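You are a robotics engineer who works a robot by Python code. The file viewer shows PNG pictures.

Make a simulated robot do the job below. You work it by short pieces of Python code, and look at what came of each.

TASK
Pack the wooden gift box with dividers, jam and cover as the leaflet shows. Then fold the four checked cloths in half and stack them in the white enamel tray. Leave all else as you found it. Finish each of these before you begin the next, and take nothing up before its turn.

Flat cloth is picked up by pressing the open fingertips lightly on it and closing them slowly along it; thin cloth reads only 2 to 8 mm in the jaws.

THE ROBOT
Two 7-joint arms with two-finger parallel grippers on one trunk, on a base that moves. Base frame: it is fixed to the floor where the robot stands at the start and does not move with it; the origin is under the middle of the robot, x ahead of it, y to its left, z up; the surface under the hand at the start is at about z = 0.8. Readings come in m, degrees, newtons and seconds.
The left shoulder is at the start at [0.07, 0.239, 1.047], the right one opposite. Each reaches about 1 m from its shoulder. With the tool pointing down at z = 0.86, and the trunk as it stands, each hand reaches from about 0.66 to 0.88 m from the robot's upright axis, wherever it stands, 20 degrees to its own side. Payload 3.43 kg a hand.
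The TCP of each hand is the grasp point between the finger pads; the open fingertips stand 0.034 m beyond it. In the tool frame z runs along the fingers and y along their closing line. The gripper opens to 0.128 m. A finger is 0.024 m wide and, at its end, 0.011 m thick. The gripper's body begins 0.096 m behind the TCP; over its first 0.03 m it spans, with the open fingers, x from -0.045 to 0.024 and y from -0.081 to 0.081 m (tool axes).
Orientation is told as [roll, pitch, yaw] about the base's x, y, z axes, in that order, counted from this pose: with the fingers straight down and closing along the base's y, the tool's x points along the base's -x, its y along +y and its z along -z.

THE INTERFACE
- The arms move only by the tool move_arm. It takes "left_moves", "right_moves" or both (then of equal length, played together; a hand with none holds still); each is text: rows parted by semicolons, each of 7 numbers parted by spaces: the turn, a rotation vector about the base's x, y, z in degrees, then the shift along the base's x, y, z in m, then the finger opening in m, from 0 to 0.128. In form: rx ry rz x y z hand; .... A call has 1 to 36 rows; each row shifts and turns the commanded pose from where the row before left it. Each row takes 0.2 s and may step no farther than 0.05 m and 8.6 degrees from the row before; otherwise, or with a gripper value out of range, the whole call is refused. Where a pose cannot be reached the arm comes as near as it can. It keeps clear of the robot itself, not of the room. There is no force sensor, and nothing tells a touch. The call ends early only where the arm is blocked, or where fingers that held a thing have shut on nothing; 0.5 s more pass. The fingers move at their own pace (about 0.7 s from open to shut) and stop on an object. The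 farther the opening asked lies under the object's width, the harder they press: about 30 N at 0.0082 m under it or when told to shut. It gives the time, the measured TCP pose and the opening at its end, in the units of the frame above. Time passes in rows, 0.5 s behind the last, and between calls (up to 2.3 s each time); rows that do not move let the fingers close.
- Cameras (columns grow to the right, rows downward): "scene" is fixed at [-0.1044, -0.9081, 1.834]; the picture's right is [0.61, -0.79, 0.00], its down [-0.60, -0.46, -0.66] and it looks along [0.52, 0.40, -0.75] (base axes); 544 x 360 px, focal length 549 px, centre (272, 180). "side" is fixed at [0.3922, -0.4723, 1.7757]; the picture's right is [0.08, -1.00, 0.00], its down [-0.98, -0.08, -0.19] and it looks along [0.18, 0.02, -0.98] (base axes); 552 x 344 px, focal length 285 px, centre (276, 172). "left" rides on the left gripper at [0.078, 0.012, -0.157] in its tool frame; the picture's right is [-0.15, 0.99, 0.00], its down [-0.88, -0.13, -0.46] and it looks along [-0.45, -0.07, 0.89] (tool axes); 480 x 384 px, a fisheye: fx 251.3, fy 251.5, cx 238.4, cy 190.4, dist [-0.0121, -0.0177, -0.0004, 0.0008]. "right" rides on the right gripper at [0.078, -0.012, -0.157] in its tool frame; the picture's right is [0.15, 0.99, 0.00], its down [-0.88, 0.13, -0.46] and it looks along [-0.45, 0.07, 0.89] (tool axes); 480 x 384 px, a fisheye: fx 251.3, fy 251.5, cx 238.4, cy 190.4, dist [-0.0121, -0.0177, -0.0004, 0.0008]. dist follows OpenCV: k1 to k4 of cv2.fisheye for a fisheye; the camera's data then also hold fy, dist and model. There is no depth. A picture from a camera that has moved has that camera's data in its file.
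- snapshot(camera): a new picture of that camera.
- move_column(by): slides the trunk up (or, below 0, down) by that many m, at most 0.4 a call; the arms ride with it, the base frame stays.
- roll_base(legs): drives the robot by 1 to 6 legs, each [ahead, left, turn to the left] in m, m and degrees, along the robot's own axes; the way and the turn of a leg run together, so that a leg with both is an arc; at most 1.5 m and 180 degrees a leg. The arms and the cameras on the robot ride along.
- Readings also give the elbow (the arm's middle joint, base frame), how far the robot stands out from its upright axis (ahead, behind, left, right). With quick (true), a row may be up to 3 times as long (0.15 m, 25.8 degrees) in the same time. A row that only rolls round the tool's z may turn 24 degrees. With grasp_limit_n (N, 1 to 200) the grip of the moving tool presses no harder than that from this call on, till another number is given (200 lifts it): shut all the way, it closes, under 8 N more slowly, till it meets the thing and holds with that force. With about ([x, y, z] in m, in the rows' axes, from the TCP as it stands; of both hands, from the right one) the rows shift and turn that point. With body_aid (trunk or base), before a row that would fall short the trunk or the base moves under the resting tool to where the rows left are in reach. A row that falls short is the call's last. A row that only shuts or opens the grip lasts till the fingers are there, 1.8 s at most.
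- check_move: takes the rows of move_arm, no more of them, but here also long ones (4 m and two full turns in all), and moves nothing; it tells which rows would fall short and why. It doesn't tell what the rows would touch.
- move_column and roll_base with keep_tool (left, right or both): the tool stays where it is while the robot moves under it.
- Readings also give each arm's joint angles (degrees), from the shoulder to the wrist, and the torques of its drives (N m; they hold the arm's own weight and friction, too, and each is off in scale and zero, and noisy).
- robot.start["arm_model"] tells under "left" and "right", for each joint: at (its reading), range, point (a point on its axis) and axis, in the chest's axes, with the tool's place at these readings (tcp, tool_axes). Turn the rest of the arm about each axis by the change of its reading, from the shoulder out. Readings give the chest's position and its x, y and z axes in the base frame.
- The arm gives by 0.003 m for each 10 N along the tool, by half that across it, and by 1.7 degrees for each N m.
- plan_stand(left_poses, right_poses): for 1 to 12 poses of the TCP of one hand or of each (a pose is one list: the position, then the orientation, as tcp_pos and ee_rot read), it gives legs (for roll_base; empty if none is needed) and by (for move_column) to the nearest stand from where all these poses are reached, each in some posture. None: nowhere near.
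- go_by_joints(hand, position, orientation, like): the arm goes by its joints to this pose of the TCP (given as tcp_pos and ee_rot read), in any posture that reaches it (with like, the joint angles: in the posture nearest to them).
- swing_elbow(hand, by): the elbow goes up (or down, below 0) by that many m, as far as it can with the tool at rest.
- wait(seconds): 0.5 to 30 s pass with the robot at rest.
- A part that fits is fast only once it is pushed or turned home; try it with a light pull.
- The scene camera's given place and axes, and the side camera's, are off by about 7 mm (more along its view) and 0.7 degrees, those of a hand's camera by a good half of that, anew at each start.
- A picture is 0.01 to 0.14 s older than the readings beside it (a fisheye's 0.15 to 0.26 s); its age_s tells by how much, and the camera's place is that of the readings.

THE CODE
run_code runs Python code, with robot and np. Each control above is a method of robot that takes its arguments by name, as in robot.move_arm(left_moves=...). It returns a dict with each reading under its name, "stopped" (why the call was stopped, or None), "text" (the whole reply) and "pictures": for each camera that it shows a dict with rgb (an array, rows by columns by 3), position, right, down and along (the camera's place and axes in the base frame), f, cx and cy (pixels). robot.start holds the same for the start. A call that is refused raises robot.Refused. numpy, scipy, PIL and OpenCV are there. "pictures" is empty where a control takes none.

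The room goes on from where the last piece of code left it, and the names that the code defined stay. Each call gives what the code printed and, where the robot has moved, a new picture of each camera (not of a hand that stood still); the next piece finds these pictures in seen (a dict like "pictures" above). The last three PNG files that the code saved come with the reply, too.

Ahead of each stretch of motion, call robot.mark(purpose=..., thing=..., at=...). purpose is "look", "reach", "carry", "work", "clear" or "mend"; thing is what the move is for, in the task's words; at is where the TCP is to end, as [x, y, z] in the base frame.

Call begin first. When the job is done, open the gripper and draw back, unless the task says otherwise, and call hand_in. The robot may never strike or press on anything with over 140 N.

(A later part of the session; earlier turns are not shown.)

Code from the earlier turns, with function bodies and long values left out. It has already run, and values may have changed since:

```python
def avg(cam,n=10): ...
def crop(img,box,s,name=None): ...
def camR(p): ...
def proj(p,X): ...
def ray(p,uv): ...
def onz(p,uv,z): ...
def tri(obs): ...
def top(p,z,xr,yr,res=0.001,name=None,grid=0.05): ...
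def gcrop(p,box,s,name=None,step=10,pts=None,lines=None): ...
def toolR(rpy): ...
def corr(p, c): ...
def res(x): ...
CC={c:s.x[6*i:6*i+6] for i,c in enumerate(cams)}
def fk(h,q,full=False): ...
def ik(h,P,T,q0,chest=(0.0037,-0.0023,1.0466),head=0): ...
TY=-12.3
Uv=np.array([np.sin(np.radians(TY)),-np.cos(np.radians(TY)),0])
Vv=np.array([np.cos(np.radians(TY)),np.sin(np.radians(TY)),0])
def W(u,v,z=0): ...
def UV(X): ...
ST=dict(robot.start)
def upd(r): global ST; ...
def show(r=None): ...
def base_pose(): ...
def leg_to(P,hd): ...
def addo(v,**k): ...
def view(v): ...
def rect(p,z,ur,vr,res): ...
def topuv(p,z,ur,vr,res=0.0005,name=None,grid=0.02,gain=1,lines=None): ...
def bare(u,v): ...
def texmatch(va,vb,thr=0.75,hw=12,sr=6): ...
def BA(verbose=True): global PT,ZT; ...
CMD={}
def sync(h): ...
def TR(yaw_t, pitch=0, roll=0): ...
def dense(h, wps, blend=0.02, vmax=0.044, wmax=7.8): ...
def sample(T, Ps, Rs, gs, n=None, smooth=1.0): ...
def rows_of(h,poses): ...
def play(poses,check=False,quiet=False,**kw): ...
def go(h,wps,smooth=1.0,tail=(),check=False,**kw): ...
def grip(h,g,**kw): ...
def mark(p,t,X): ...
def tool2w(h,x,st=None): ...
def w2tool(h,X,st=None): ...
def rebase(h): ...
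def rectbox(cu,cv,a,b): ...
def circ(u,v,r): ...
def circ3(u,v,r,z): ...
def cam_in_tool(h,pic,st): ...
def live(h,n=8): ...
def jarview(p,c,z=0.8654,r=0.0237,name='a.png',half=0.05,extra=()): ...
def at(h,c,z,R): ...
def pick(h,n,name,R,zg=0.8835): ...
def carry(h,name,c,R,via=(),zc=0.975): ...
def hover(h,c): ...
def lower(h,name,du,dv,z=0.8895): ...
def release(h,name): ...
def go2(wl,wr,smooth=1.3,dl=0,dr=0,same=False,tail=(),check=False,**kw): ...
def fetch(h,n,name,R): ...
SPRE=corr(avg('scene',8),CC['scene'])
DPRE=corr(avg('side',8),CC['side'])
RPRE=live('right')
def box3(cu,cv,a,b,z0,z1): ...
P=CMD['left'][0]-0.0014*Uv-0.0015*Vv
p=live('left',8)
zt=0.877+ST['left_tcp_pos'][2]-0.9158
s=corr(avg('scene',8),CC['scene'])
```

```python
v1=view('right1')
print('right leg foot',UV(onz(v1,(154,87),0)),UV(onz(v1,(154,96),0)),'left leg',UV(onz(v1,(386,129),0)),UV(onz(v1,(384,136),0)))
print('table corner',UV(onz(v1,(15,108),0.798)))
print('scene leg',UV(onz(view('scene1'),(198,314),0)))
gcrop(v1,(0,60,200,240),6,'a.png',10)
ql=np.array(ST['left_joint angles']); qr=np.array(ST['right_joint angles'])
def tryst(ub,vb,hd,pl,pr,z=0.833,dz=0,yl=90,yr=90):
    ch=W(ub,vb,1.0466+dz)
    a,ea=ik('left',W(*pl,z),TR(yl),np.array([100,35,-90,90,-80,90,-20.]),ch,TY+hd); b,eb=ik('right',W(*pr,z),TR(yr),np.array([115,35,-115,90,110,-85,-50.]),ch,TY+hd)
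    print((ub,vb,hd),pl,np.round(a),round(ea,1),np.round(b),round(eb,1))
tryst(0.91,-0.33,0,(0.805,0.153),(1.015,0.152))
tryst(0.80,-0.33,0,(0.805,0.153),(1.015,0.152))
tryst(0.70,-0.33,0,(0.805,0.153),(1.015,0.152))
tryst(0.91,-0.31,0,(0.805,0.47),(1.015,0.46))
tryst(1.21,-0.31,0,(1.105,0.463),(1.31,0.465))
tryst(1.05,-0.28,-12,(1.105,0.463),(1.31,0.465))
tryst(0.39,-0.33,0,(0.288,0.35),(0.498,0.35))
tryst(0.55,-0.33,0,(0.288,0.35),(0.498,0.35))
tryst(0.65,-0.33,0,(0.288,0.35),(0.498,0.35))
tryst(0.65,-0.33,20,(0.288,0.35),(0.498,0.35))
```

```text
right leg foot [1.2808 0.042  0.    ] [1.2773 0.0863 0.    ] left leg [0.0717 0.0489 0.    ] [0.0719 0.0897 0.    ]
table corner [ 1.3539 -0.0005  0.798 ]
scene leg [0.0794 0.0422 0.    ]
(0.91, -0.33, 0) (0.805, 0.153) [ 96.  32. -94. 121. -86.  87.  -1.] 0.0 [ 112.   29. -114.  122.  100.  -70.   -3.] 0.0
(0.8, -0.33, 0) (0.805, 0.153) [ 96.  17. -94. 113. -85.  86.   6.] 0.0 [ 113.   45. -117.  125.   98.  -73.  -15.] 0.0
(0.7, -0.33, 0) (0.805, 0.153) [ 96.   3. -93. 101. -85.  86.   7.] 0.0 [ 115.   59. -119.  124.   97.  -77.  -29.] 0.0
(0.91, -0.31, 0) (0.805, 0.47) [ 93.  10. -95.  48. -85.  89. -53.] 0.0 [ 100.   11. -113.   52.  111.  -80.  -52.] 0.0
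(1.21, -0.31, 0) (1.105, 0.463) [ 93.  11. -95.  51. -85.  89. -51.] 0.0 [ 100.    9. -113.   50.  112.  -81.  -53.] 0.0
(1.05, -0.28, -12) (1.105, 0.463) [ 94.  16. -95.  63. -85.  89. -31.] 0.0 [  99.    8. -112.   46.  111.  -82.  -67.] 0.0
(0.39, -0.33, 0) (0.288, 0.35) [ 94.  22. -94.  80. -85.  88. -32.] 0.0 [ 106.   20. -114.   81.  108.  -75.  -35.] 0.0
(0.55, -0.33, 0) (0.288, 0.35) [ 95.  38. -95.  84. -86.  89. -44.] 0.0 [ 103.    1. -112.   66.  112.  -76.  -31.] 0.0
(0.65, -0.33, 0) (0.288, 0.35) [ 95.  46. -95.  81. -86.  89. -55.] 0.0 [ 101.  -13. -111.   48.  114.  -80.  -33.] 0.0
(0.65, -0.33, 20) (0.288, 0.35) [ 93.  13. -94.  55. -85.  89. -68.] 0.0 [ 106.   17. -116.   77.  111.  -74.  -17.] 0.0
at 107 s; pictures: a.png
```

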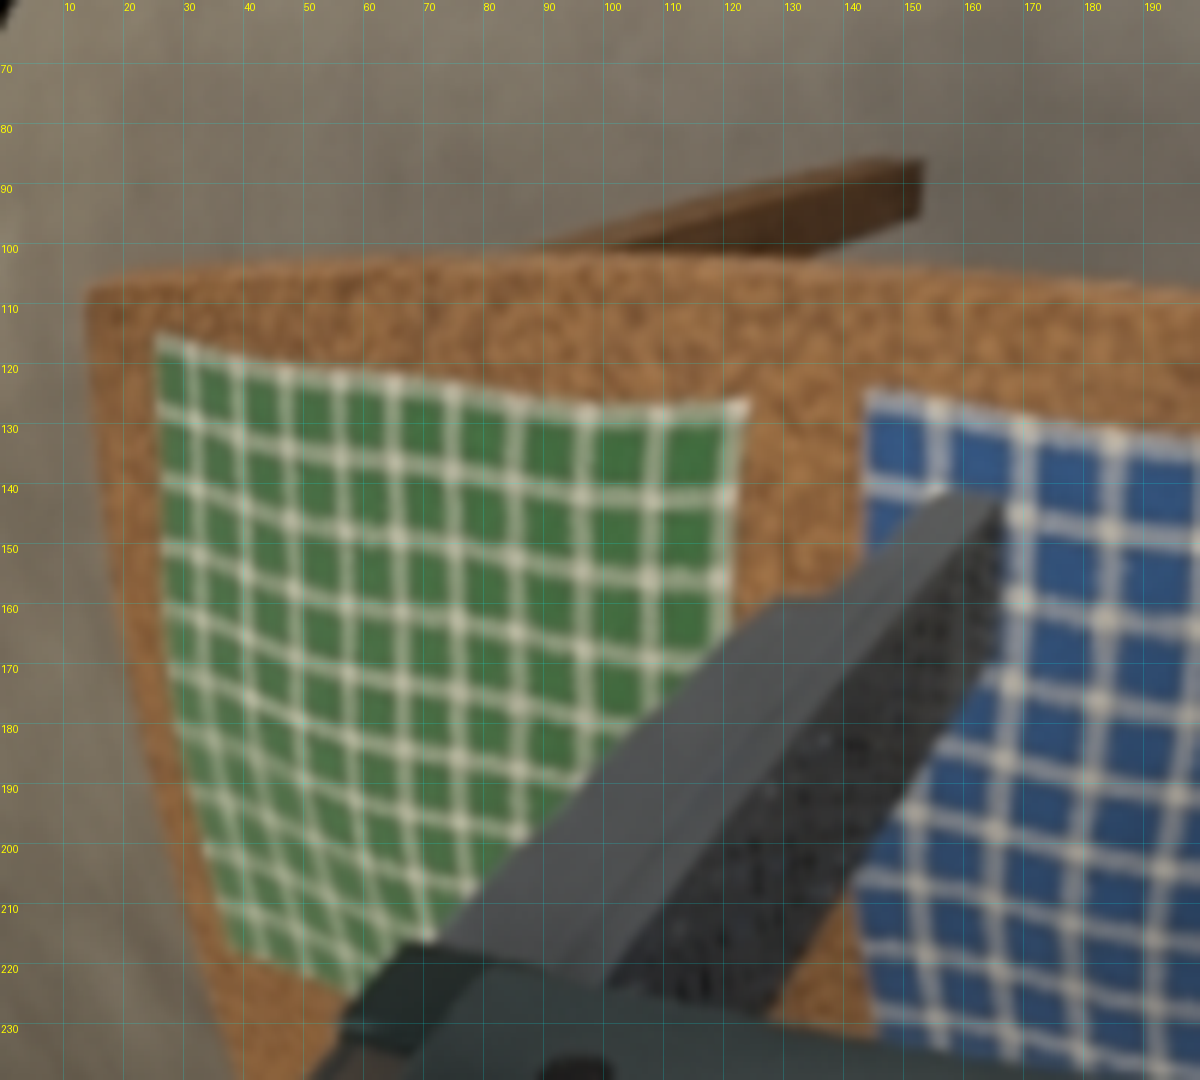

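```python
def roll(u,v,hd=0,**kw):
    b0,h0=base_pose(); c0=np.array(ST['chest position']); A0=np.array(ST['chest axes'])
    r=upd(robot.roll_base(legs=[leg_to(W(u,v),TY+hd)],**kw))
    for h in('left','right'):
        g=CMD[h][2]; sync(h); CMD[h][2]=g
    b,hh=base_pose(); print('base',UV([*b,0])[:2],round(hh-TY,1),'t',r['time'],r['stopped'],'L',UV(ST['left_tcp_pos']),'R',UV(ST['right_tcp_pos']))
    if r['stopped']: print(r['text']); raise RuntimeError('stopped')
    return r
P=CMD['left'][0]
mark('clear','cover',np.r_[P[:2],0.965])
play({'left':[(np.r_[P[:2],0.9235],CMD['left'][1],0.045)]},quiet=True)
go('left',[(np.r_[P[:2],0.968],None,0.045,0.03)])
GL,GR=np.array([0.806,0.1535]),np.array([1.014,0.1525])
mark('reach','blue checked cloth',W(*GL,0.832))
roll(0.62,-0.315)
R=TR(90)
wl=[(W(*GL,0.93),TR(80),0.042),(W(*GL,0.875),R,0.042,0.03)]; wr=[(W(*GR,0.93),R,0.042),(W(*GR,0.875),R,0.042,0.03)]
go2(wl,wr,same=True,check=True)
go2(wl,wr,same=True)
pl,pr=live('left'),live('right')
def cross(c,s=0.012): return [[(c[0]-s,c[1]),(c[0]+s,c[1])],[(c[0],c[1]-s),(c[0],c[1]+s)]]
topuv(pl,0.8,(0.75,1.07),(0.0,0.31),0.00032,'a.png',0.02,1.1,lines=cross(GL)+cross(GR))
topuv(pr,0.8,(0.85,1.38),(0.0,0.31),0.0004,'b.png',0.02,1.1,lines=cross(GL)+cross(GR))
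```

```text
left 3 rows t 109.3 uvz [0.5752 0.0855 0.9684] err mm [-0.1 -0.1  0.4] deg [-0.1  0.  -0.1] gap 0.0447 q [106.  -1. -83.  92. -74.  96. -85.]
base [ 0.6171 -0.3099] 0.2 t 111.3 None L [0.7607 0.1737 0.9678] R [1.065  0.2197 0.9592]
every row is in reach
left 14 rows t 114.5 uvz [0.8045 0.1525 0.8756] err mm [-1.5 -1.   0.6] deg [ 0.1 -0.3 -0. ] gap 0.0419 q [106.  -8. -97.  93. -75.  81.   8.]
right 14 rows t 114.5 uvz [1.013  0.1521 0.8758] err mm [-1.  -0.4  0.8] deg [ 0.2 -0.2 -0.2] gap 0.0432 q [ 126.   70. -122.  124.  101.  -85.  -39.]
at 115 s; pictures: scene, right, left, side, a.png, b.png
```

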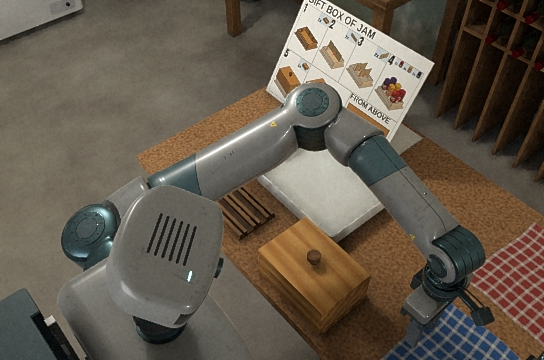

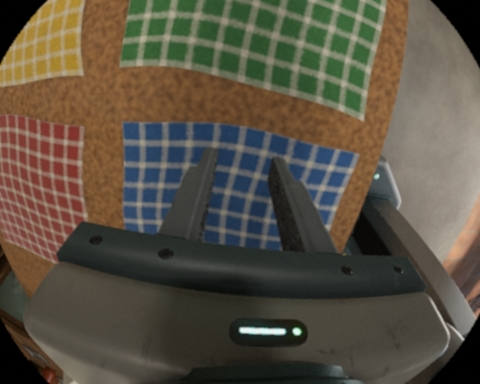

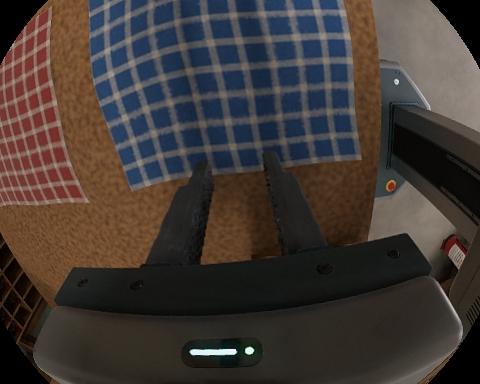

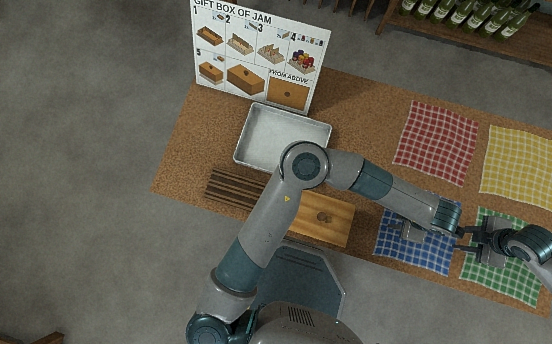

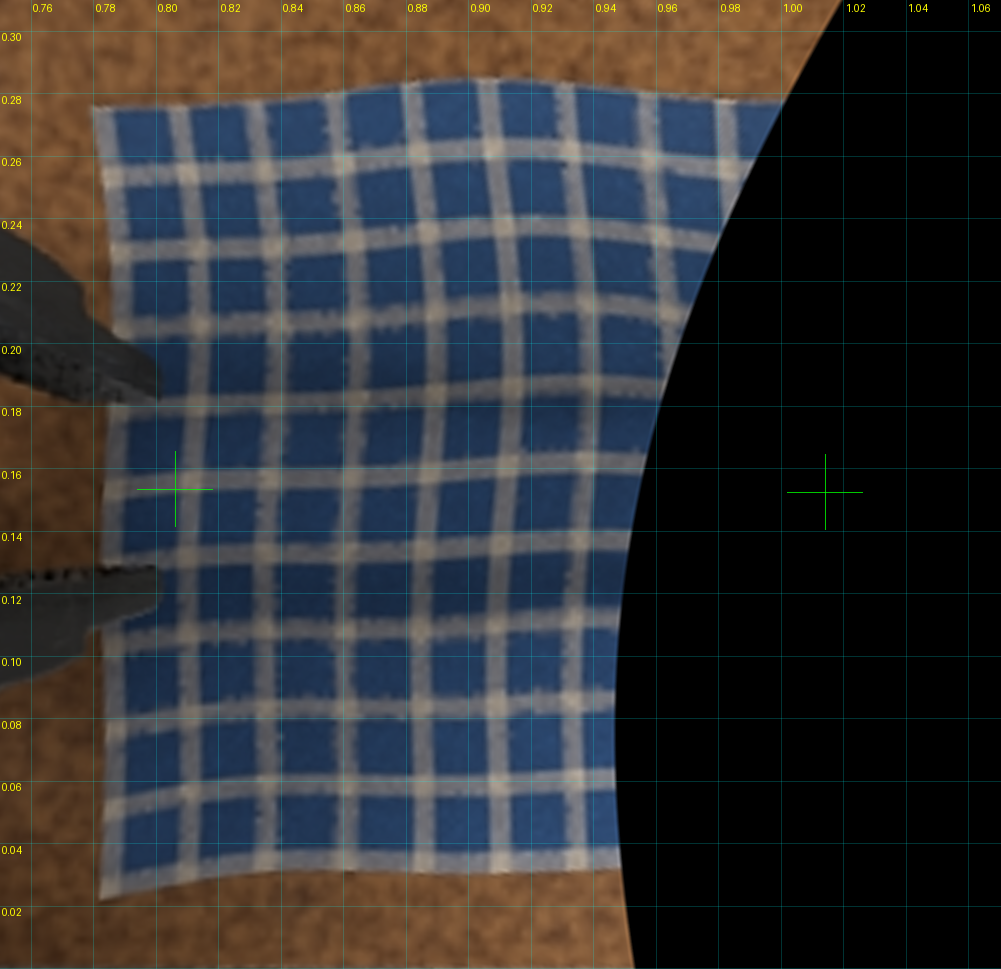

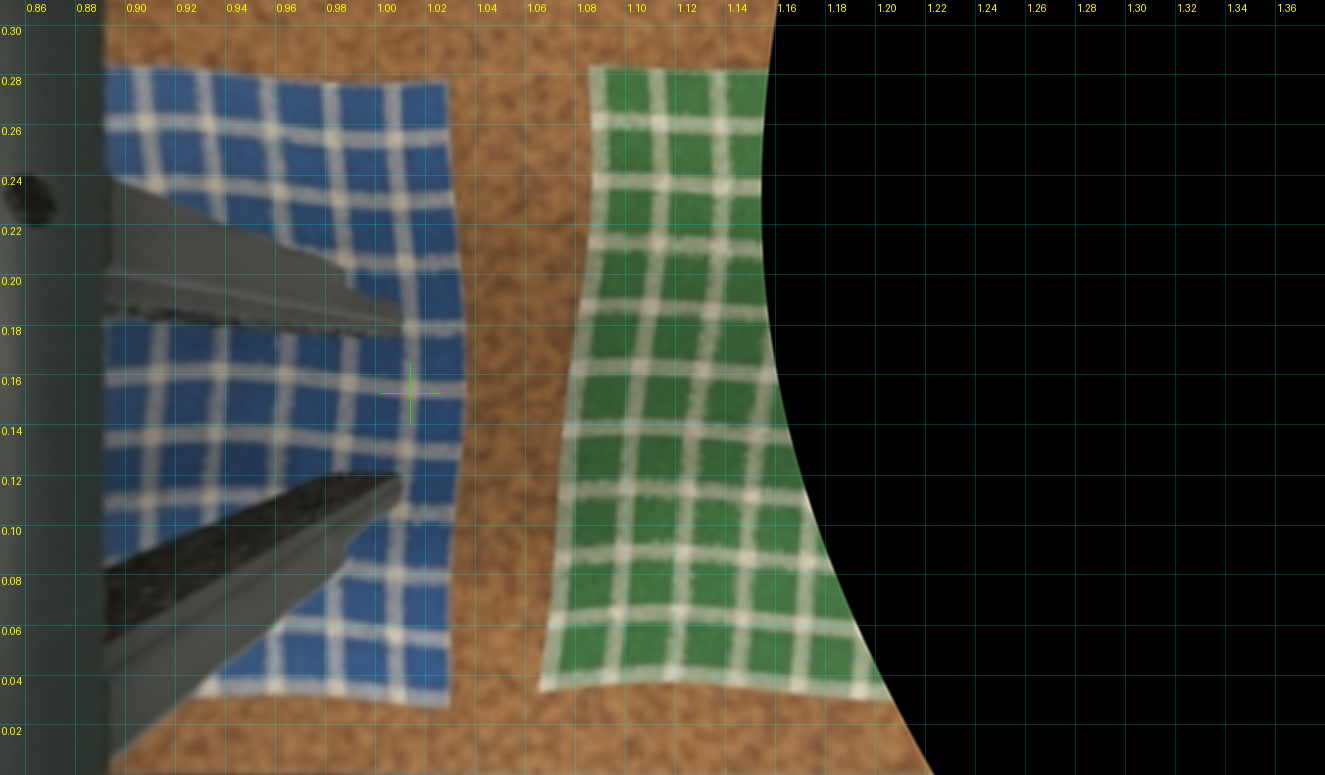

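```python
def rebase2(k=0.75):
    for h in('left','right'): CMD[h][0]=CMD[h][0]+k*(np.array(ST[h+'_tcp_pos'])-CMD[h][0])
rebase2()
GL,GR=np.array([0.806,0.152]),np.array([1.013,0.152])
mark('reach','blue checked cloth',W(*GL,0.832))
go2([(at('left',GL,0.845,R),R,0.042,0.02),(at('left',GL,0.832,R),R,0.042,0.008)],[(at('right',GR,0.845,R),R,0.042,0.02),(at('right',GR,0.832,R),R,0.042,0.008)],same=True,smooth=0.8)
print(ST['left_joint torques'],ST['right_joint torques'])
```

```text
left 4 rows t 116.3 uvz [0.8061 0.1536 0.8352] err mm [0.1 0.6 3.2] deg [ 0.2 -0.1 -0. ] gap 0.0416 q [ 103.   -8. -100.   92.  -78.   78.    8.]
right 4 rows t 116.3 uvz [1.0129 0.1535 0.8349] err mm [-0.1  0.1  2.9] deg [ 0.   0.  -0.1] gap 0.0419 q [ 121.   70. -123.  125.   96.  -82.  -38.]
[18.7, 1.06, 7.22, -1.77, -0.07, -0.13, 0.26] [14.82, -9.16, 7.02, -2.07, -0.03, 0.29, 0.13]
at 116 s; pictures: scene, right, left, side
```

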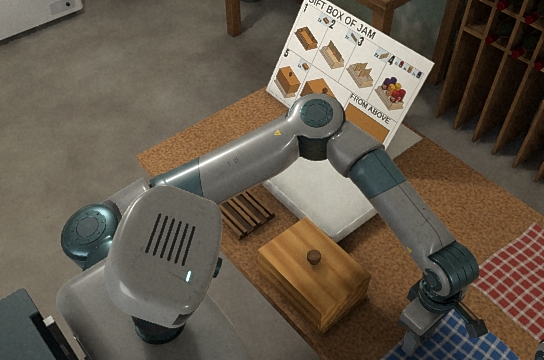

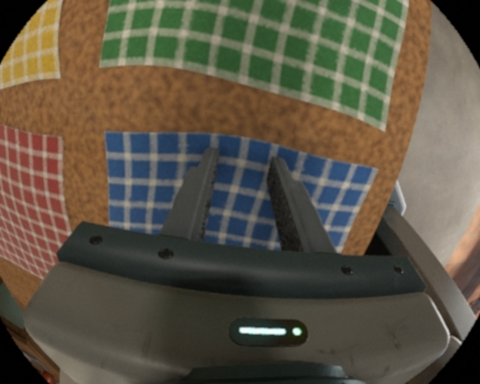

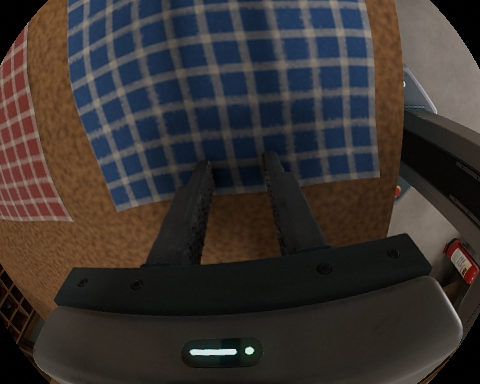

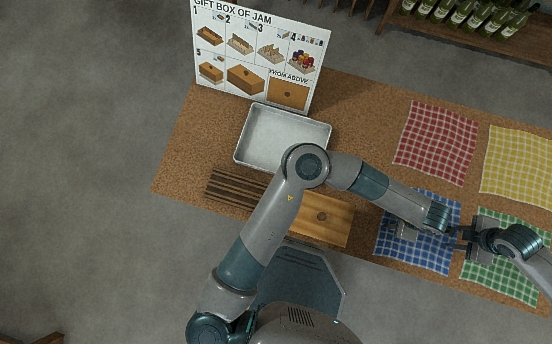

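```python
def pinch(z=0.833,gs=(0.036,0.030,0.024,0.018,0.012,0.006,0.0)):
    return play({h:[(np.r_[CMD[h][0][:2],z],CMD[h][1],g) for g in gs] for h in('left','right')})
mark('work','blue checked cloth',W(*GL,0.835))
pinch()
pl,pr=live('left',4),live('right',4)
gcrop(pl,(80,0,400,270),3.5,'a.png',0); gcrop(pr,(80,60,400,270),3.5,'b.png',0)
```

```text
left 7 rows t 118.5 uvz [0.8061 0.1532 0.8352] err mm [0.1 0.2 2.2] deg [ 0.2 -0.   0. ] gap 0.0021 q [ 103.   -8. -100.   93.  -78.   78.    9.]
right 7 rows t 118.5 uvz [1.0127 0.1529 0.8349] err mm [-0.3 -0.5  1.9] deg [-0.2 -0.1  0. ] gap 0.0021 q [ 121.   70. -123.  125.   96.  -82.  -38.]
at 119 s; pictures: scene, right, left, side, a.png, b.png
```

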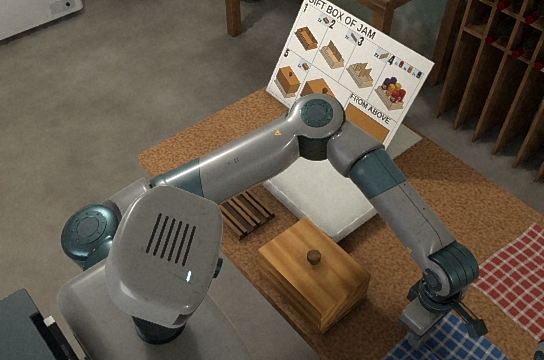

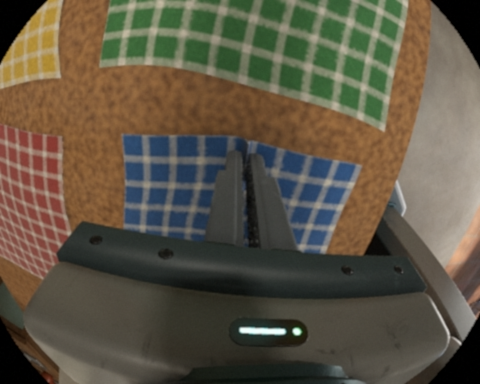

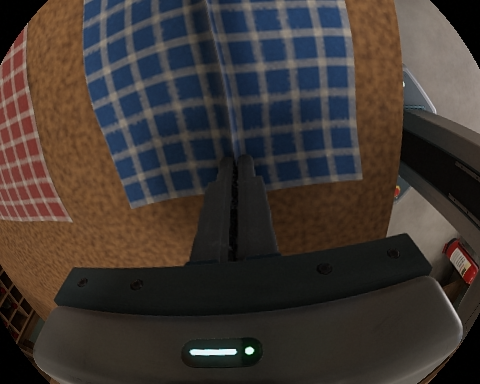

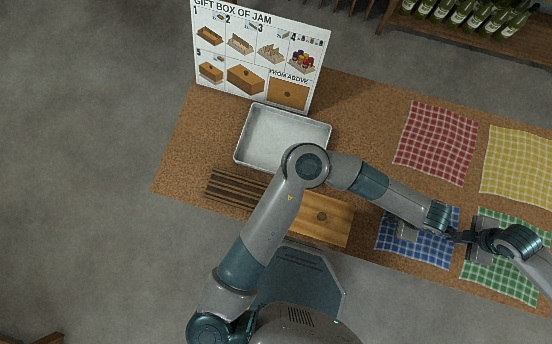

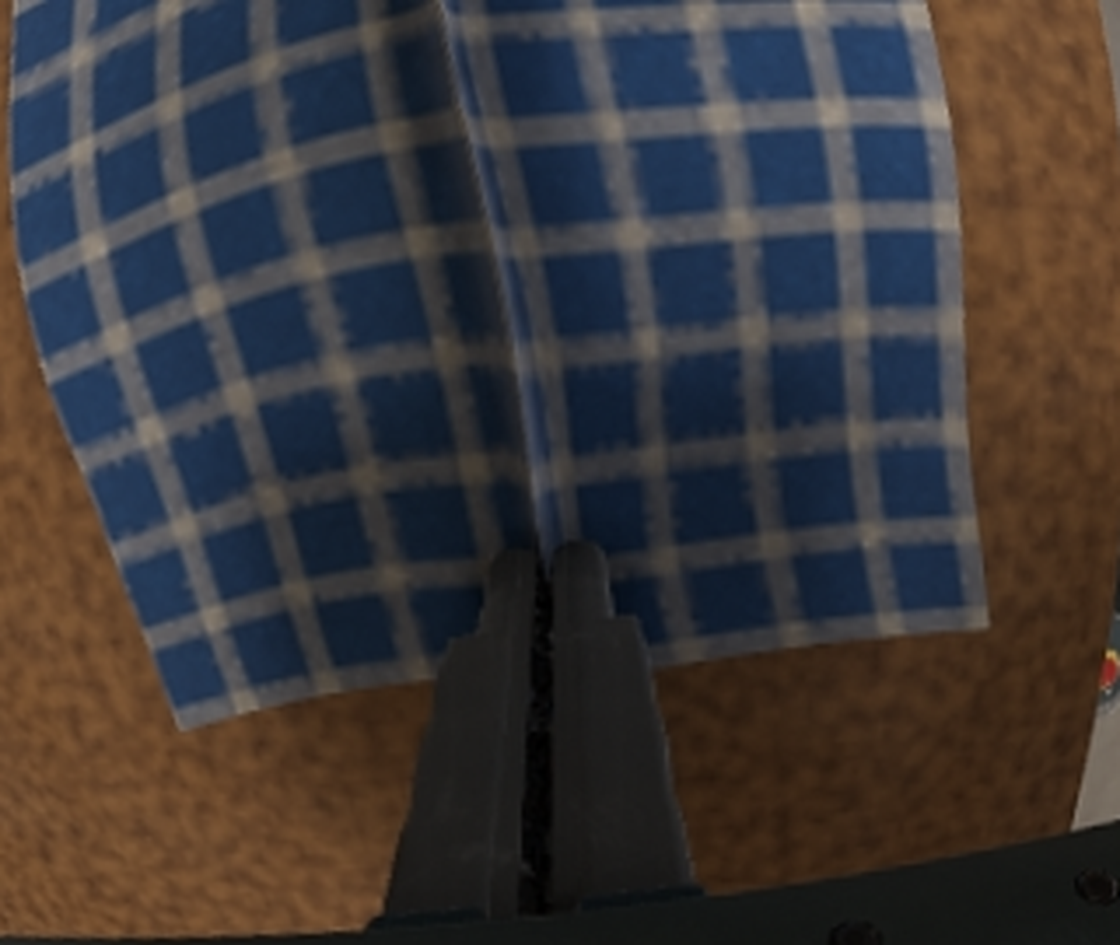

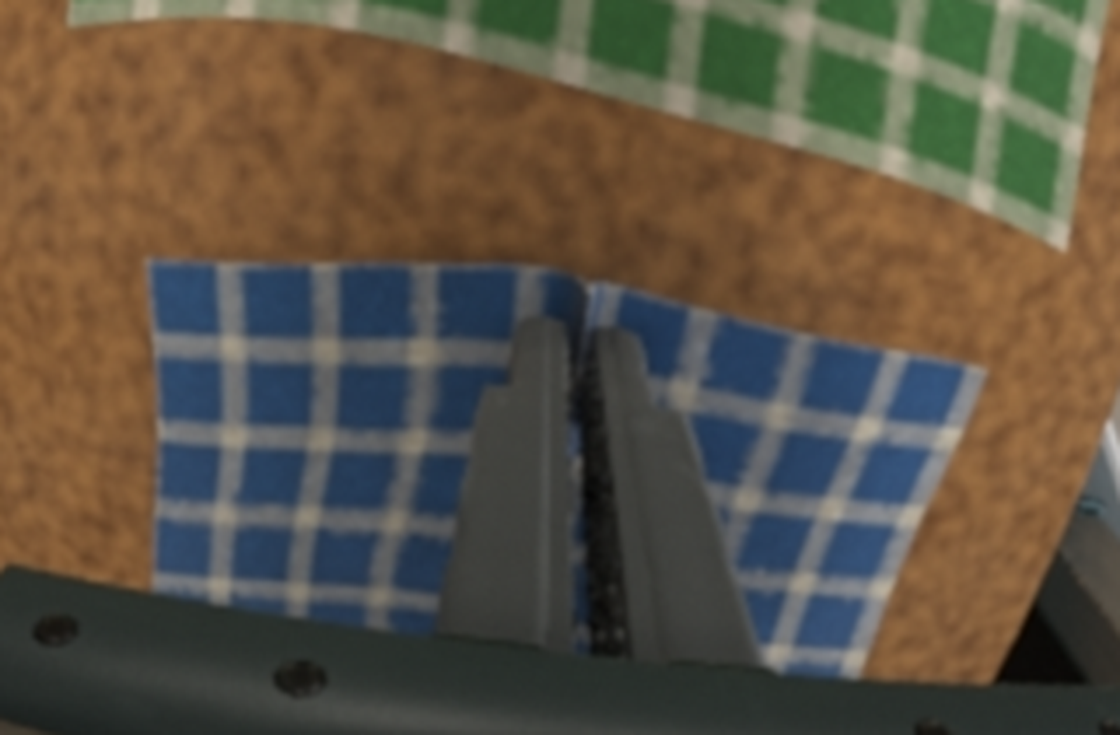

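```python
TU,TV=0.393,0.2915
def both(path,R=None,half=None,g=0.0,smooth=1.5,check=False,tail=()):
    # path: (u centre, v, z, speed); hands keep their spacing
    half=half or np.linalg.norm((CMD['right'][0]-CMD['left'][0])[:2])/2; R=TR(90) if R is None else R
    wl=[];wr=[]
    for q in path:
        Rq=q[4] if len(q)>4 else R
        wl.append((at('left',(q[0]-half,q[1]),q[2],Rq),Rq,g,q[3])); wr.append((at('right',(q[0]+half,q[1]),q[2],Rq),Rq,g,q[3]))
    return go2(wl,wr,same=True,smooth=smooth,check=check,tail=tail)
uc=(GL[0]+GR[0])/2
path=[(uc,0.152,0.96,0.025),(uc-0.02,0.19,1.015,0.03),(uc-0.15,0.30,1.015,0.04),(TU,0.35,1.015,0.04)]
both(path,check=True,smooth=2)
mark('carry','blue checked cloth',W(TU-0.104,0.229,0.845))
both(path,smooth=2)
```

```text
every row is in reach
left 23 rows t 124.4 uvz [0.2896 0.3518 1.0151] err mm [0.1 0.8 0.1] deg [ 0.1 -0.   0. ] gap 0.0021 q [112.  42. -94.  80. -76. 103. -51.]
right 23 rows t 124.4 uvz [0.4951 0.3514 1.0156] err mm [-1.4  0.   0.6] deg [-0.2 -0.1  0. ] gap 0.0021 q [ 117.   -9. -107.   51.  123.  -92.  -34.]
at 124 s; pictures: scene, right, left, side
```

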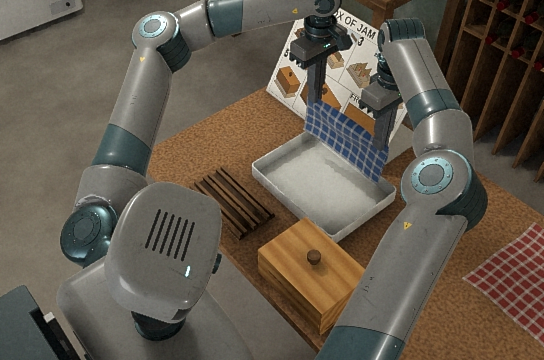

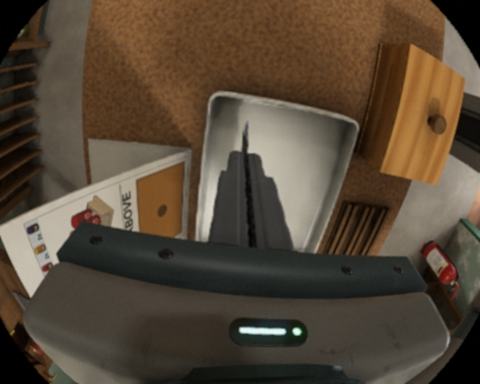

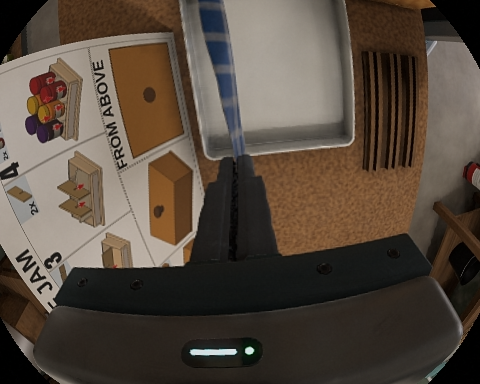

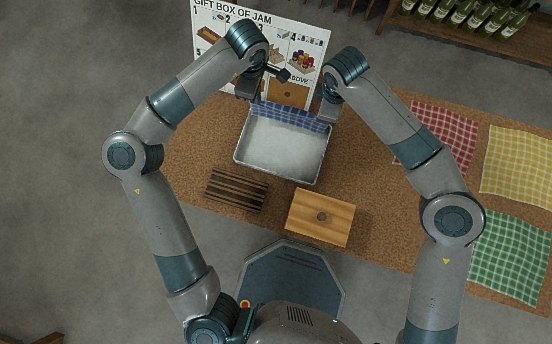

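```python
s=corr(avg('scene',6),CC['scene']); d=corr(avg('side',6),CC['side']); pl=live('left',4); pr=live('right',4)
def vplane(v,u0,u1,zs): return [[W(u0,v,z),W(u1,v,z)] for z in zs]+[[W(u,v,zs[0]),W(u,v,zs[-1])] for u in(u0,u1)]
L=vplane(0.35,TU-0.125,TU+0.125,[0.875,1.0])
gcrop(s,(280,70,410,200),8,'a.png',10,lines=L)
gcrop(d,(230,70,350,160),9,'b.png',10,lines=L)
gcrop(pl,(160,0,300,180),6,'c.png',10,lines=L)
```

```text
at 125 s; pictures: a.png, b.png, c.png
```

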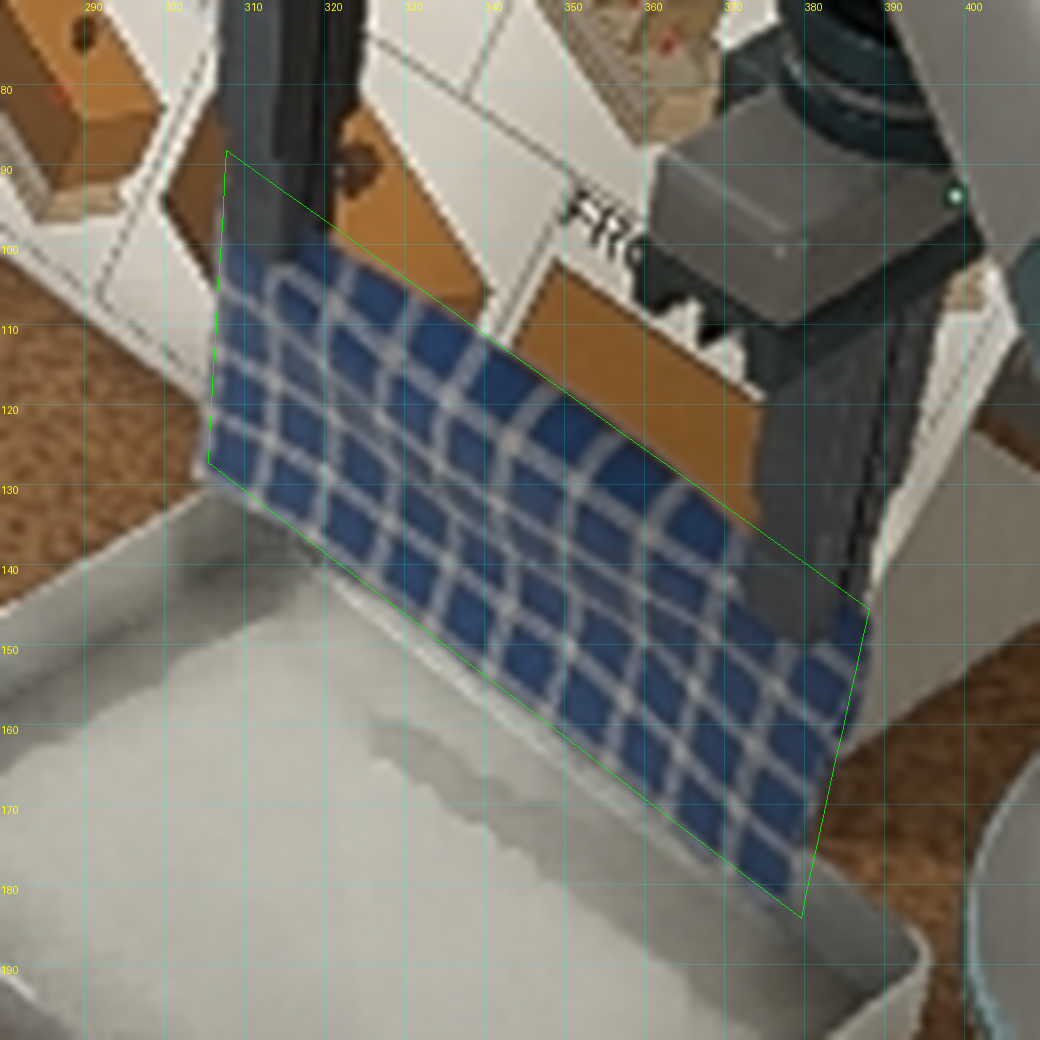

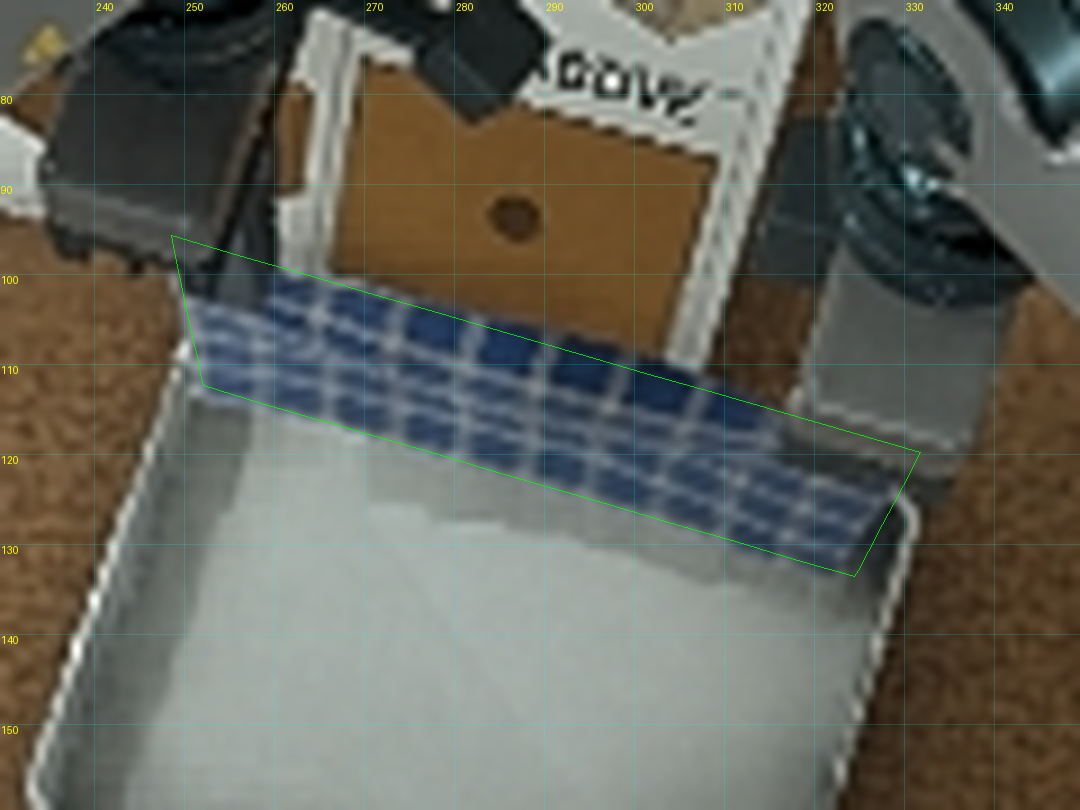

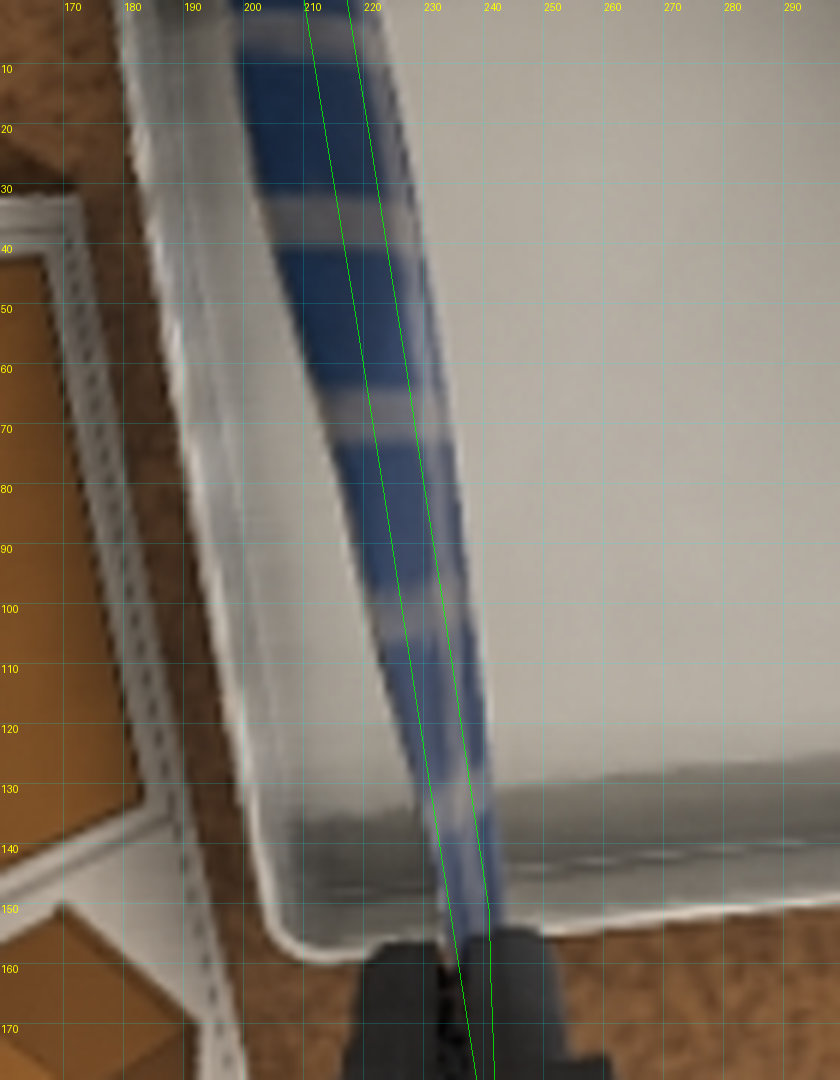

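```python
ZF=0.802
def tipway(uc,v,z,pitch,sp):
    R=TR(90,pitch); X=UV(W(uc,v,z)-0.034*R[:,2]); return (uc,X[1],X[2],sp,R)
def laypath(zf,uc=TU+0.001,v0=0.36):
    return [tipway(uc,v0,zf+0.114,0,0.03),tipway(uc,v0-0.008,zf+0.100,-2,0.016),tipway(uc,v0-0.035,zf+0.078,-6,0.02),tipway(uc,v0-0.07,zf+0.05,-12,0.02),tipway(uc,v0-0.098,zf+0.026,-16,0.018),tipway(uc,v0-0.113,zf+0.013,-18,0.012)]
path=laypath(ZF)
both(path,check=True,smooth=1.2)
mark('work','blue checked cloth',W(TU-0.104,path[-1][1],path[-1][2]))
both(path,smooth=1.2)
s=corr(avg('scene',4),CC['scene']); d=corr(avg('side',4),CC['side']); pl=live('left',4)
gcrop(s,(240,110,410,260),7,'a.png',0)
topuv(pl,0.806,(0.22,0.56),(0.16,0.42),0.0003,'b.png',0.02,1.2)
```

```text
every row is in reach
left 13 rows t 128.0 uvz [0.291  0.238  0.8477] err mm [0.5 0.5 0.1] deg [0.1 0.2 0.1] gap 0.0021 q [ 101.   63.  -98.  126. -102.   80.  -26.]
right 13 rows t 128.0 uvz [0.497  0.2377 0.8485] err mm [-0.5 -0.1  0.7] deg [-0.1  0.2 -0.2] gap 0.0021 q [ 120.   -5. -119.  101.   97.  -59.   12.]
at 128 s; pictures: scene, right, left, side, a.png, b.png
```

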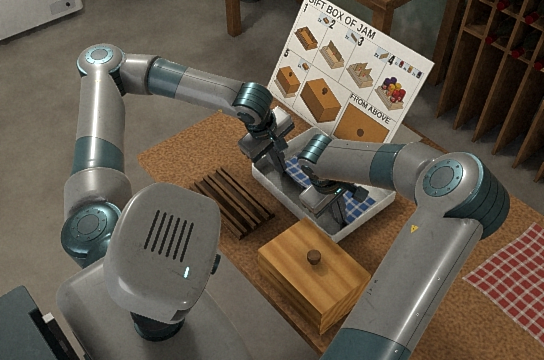

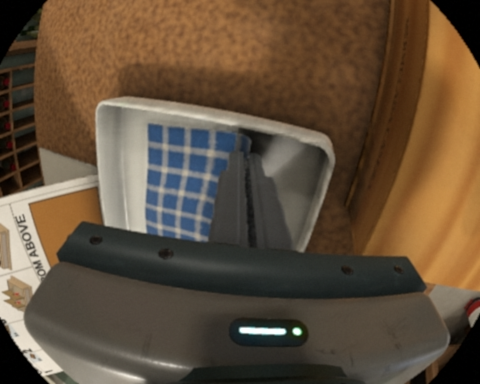

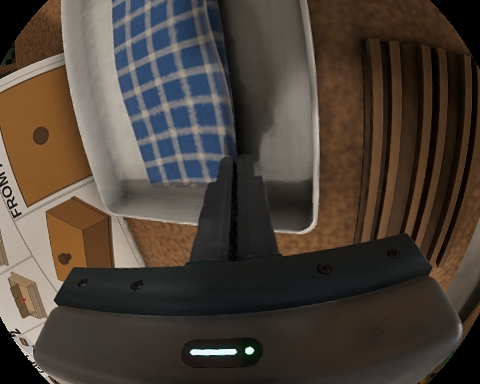

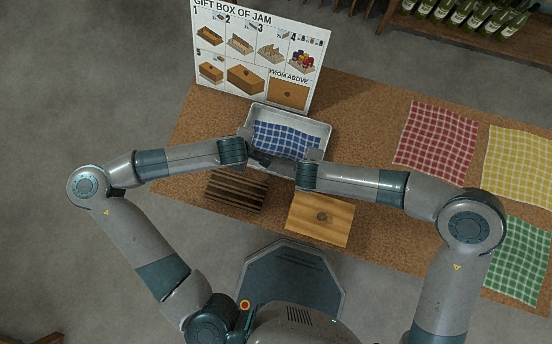

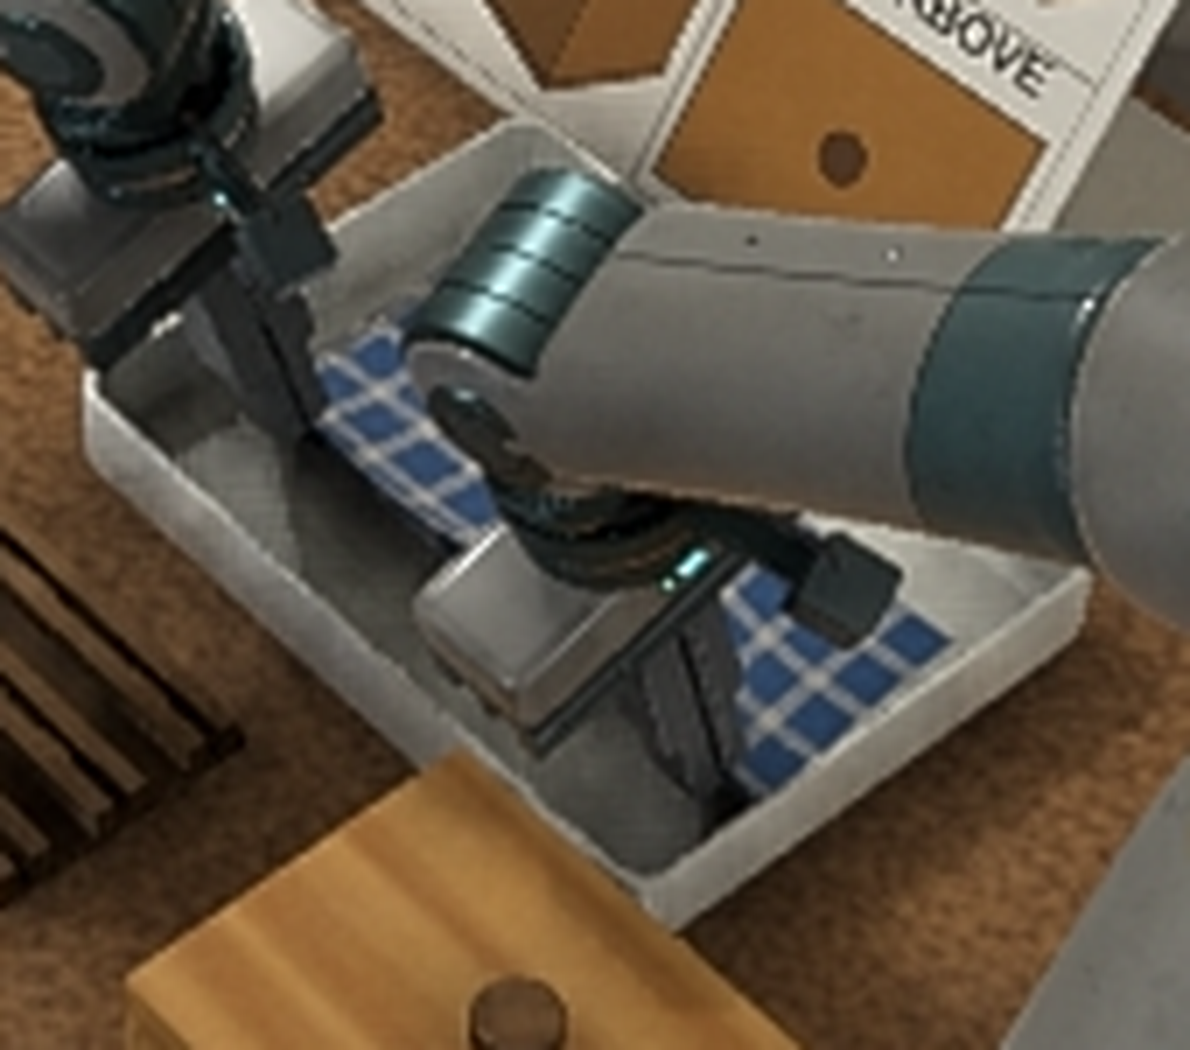

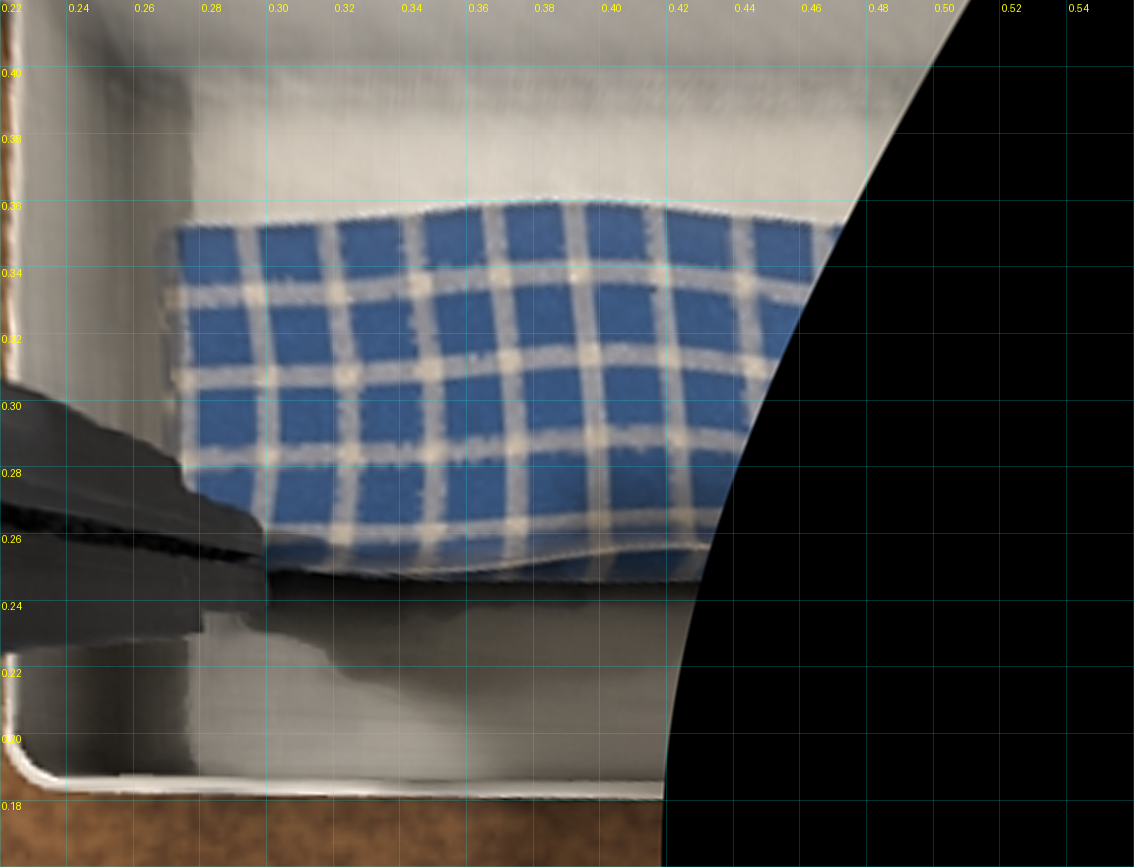

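```python
def letgo(zend=0.94):
    ps={}
    for h in('left','right'):
        P,R,_=CMD[h]; ps[h]=[(P,R,0.018)]
    play(ps,quiet=True)
    w={}
    for h in('left','right'):
        P,R,_=CMD[h]
        w[h]=[(P-0.012*Vv+[0,0,0.004],R,0.018,0.008),(P-0.024*Vv+[0,0,0.02],R,0.018,0.010),(P-0.024*Vv+[0,0,0.04],R,0.018,0.02),(np.r_[(P+0.02*Vv)[:2],zend],TR(90),0.042,0.035)]
    return go2(w['left'],w['right'],same=True,smooth=1.0)
mark('clear','blue checked cloth',W(TU-0.104,0.258,0.955))
letgo(0.955)
def trayview():
    s=corr(avg('scene',4),CC['scene']); pl=live('left',4); pr=live('right',4)
    gcrop(s,(240,110,410,260),7,'a.png',0)
    topuv(pl,0.808,(0.22,0.56),(0.16,0.42),0.0003,'b.png',0.02,1.2)
    topuv(pr,0.808,(0.22,0.56),(0.16,0.42),0.0003,'c.png',0.02,1.1)
    return s,pl,pr
_=trayview()
```

```text
left 8 rows t 130.8 uvz [0.2905 0.258  0.9556] err mm [0.  0.6 0.6] deg [-0.1  0.2 -0. ] gap 0.0424 q [110.  54. -95. 104. -76.  98. -39.]
right 8 rows t 130.8 uvz [0.4968 0.2569 0.9559] err mm [-0.7 -0.9  0.9] deg [-0.1 -0.1 -0.2] gap 0.0424 q [ 119.   -2. -108.   81.  122.  -79.  -15.]
at 131 s; pictures: scene, right, left, side, a.png, b.png, c.png
```

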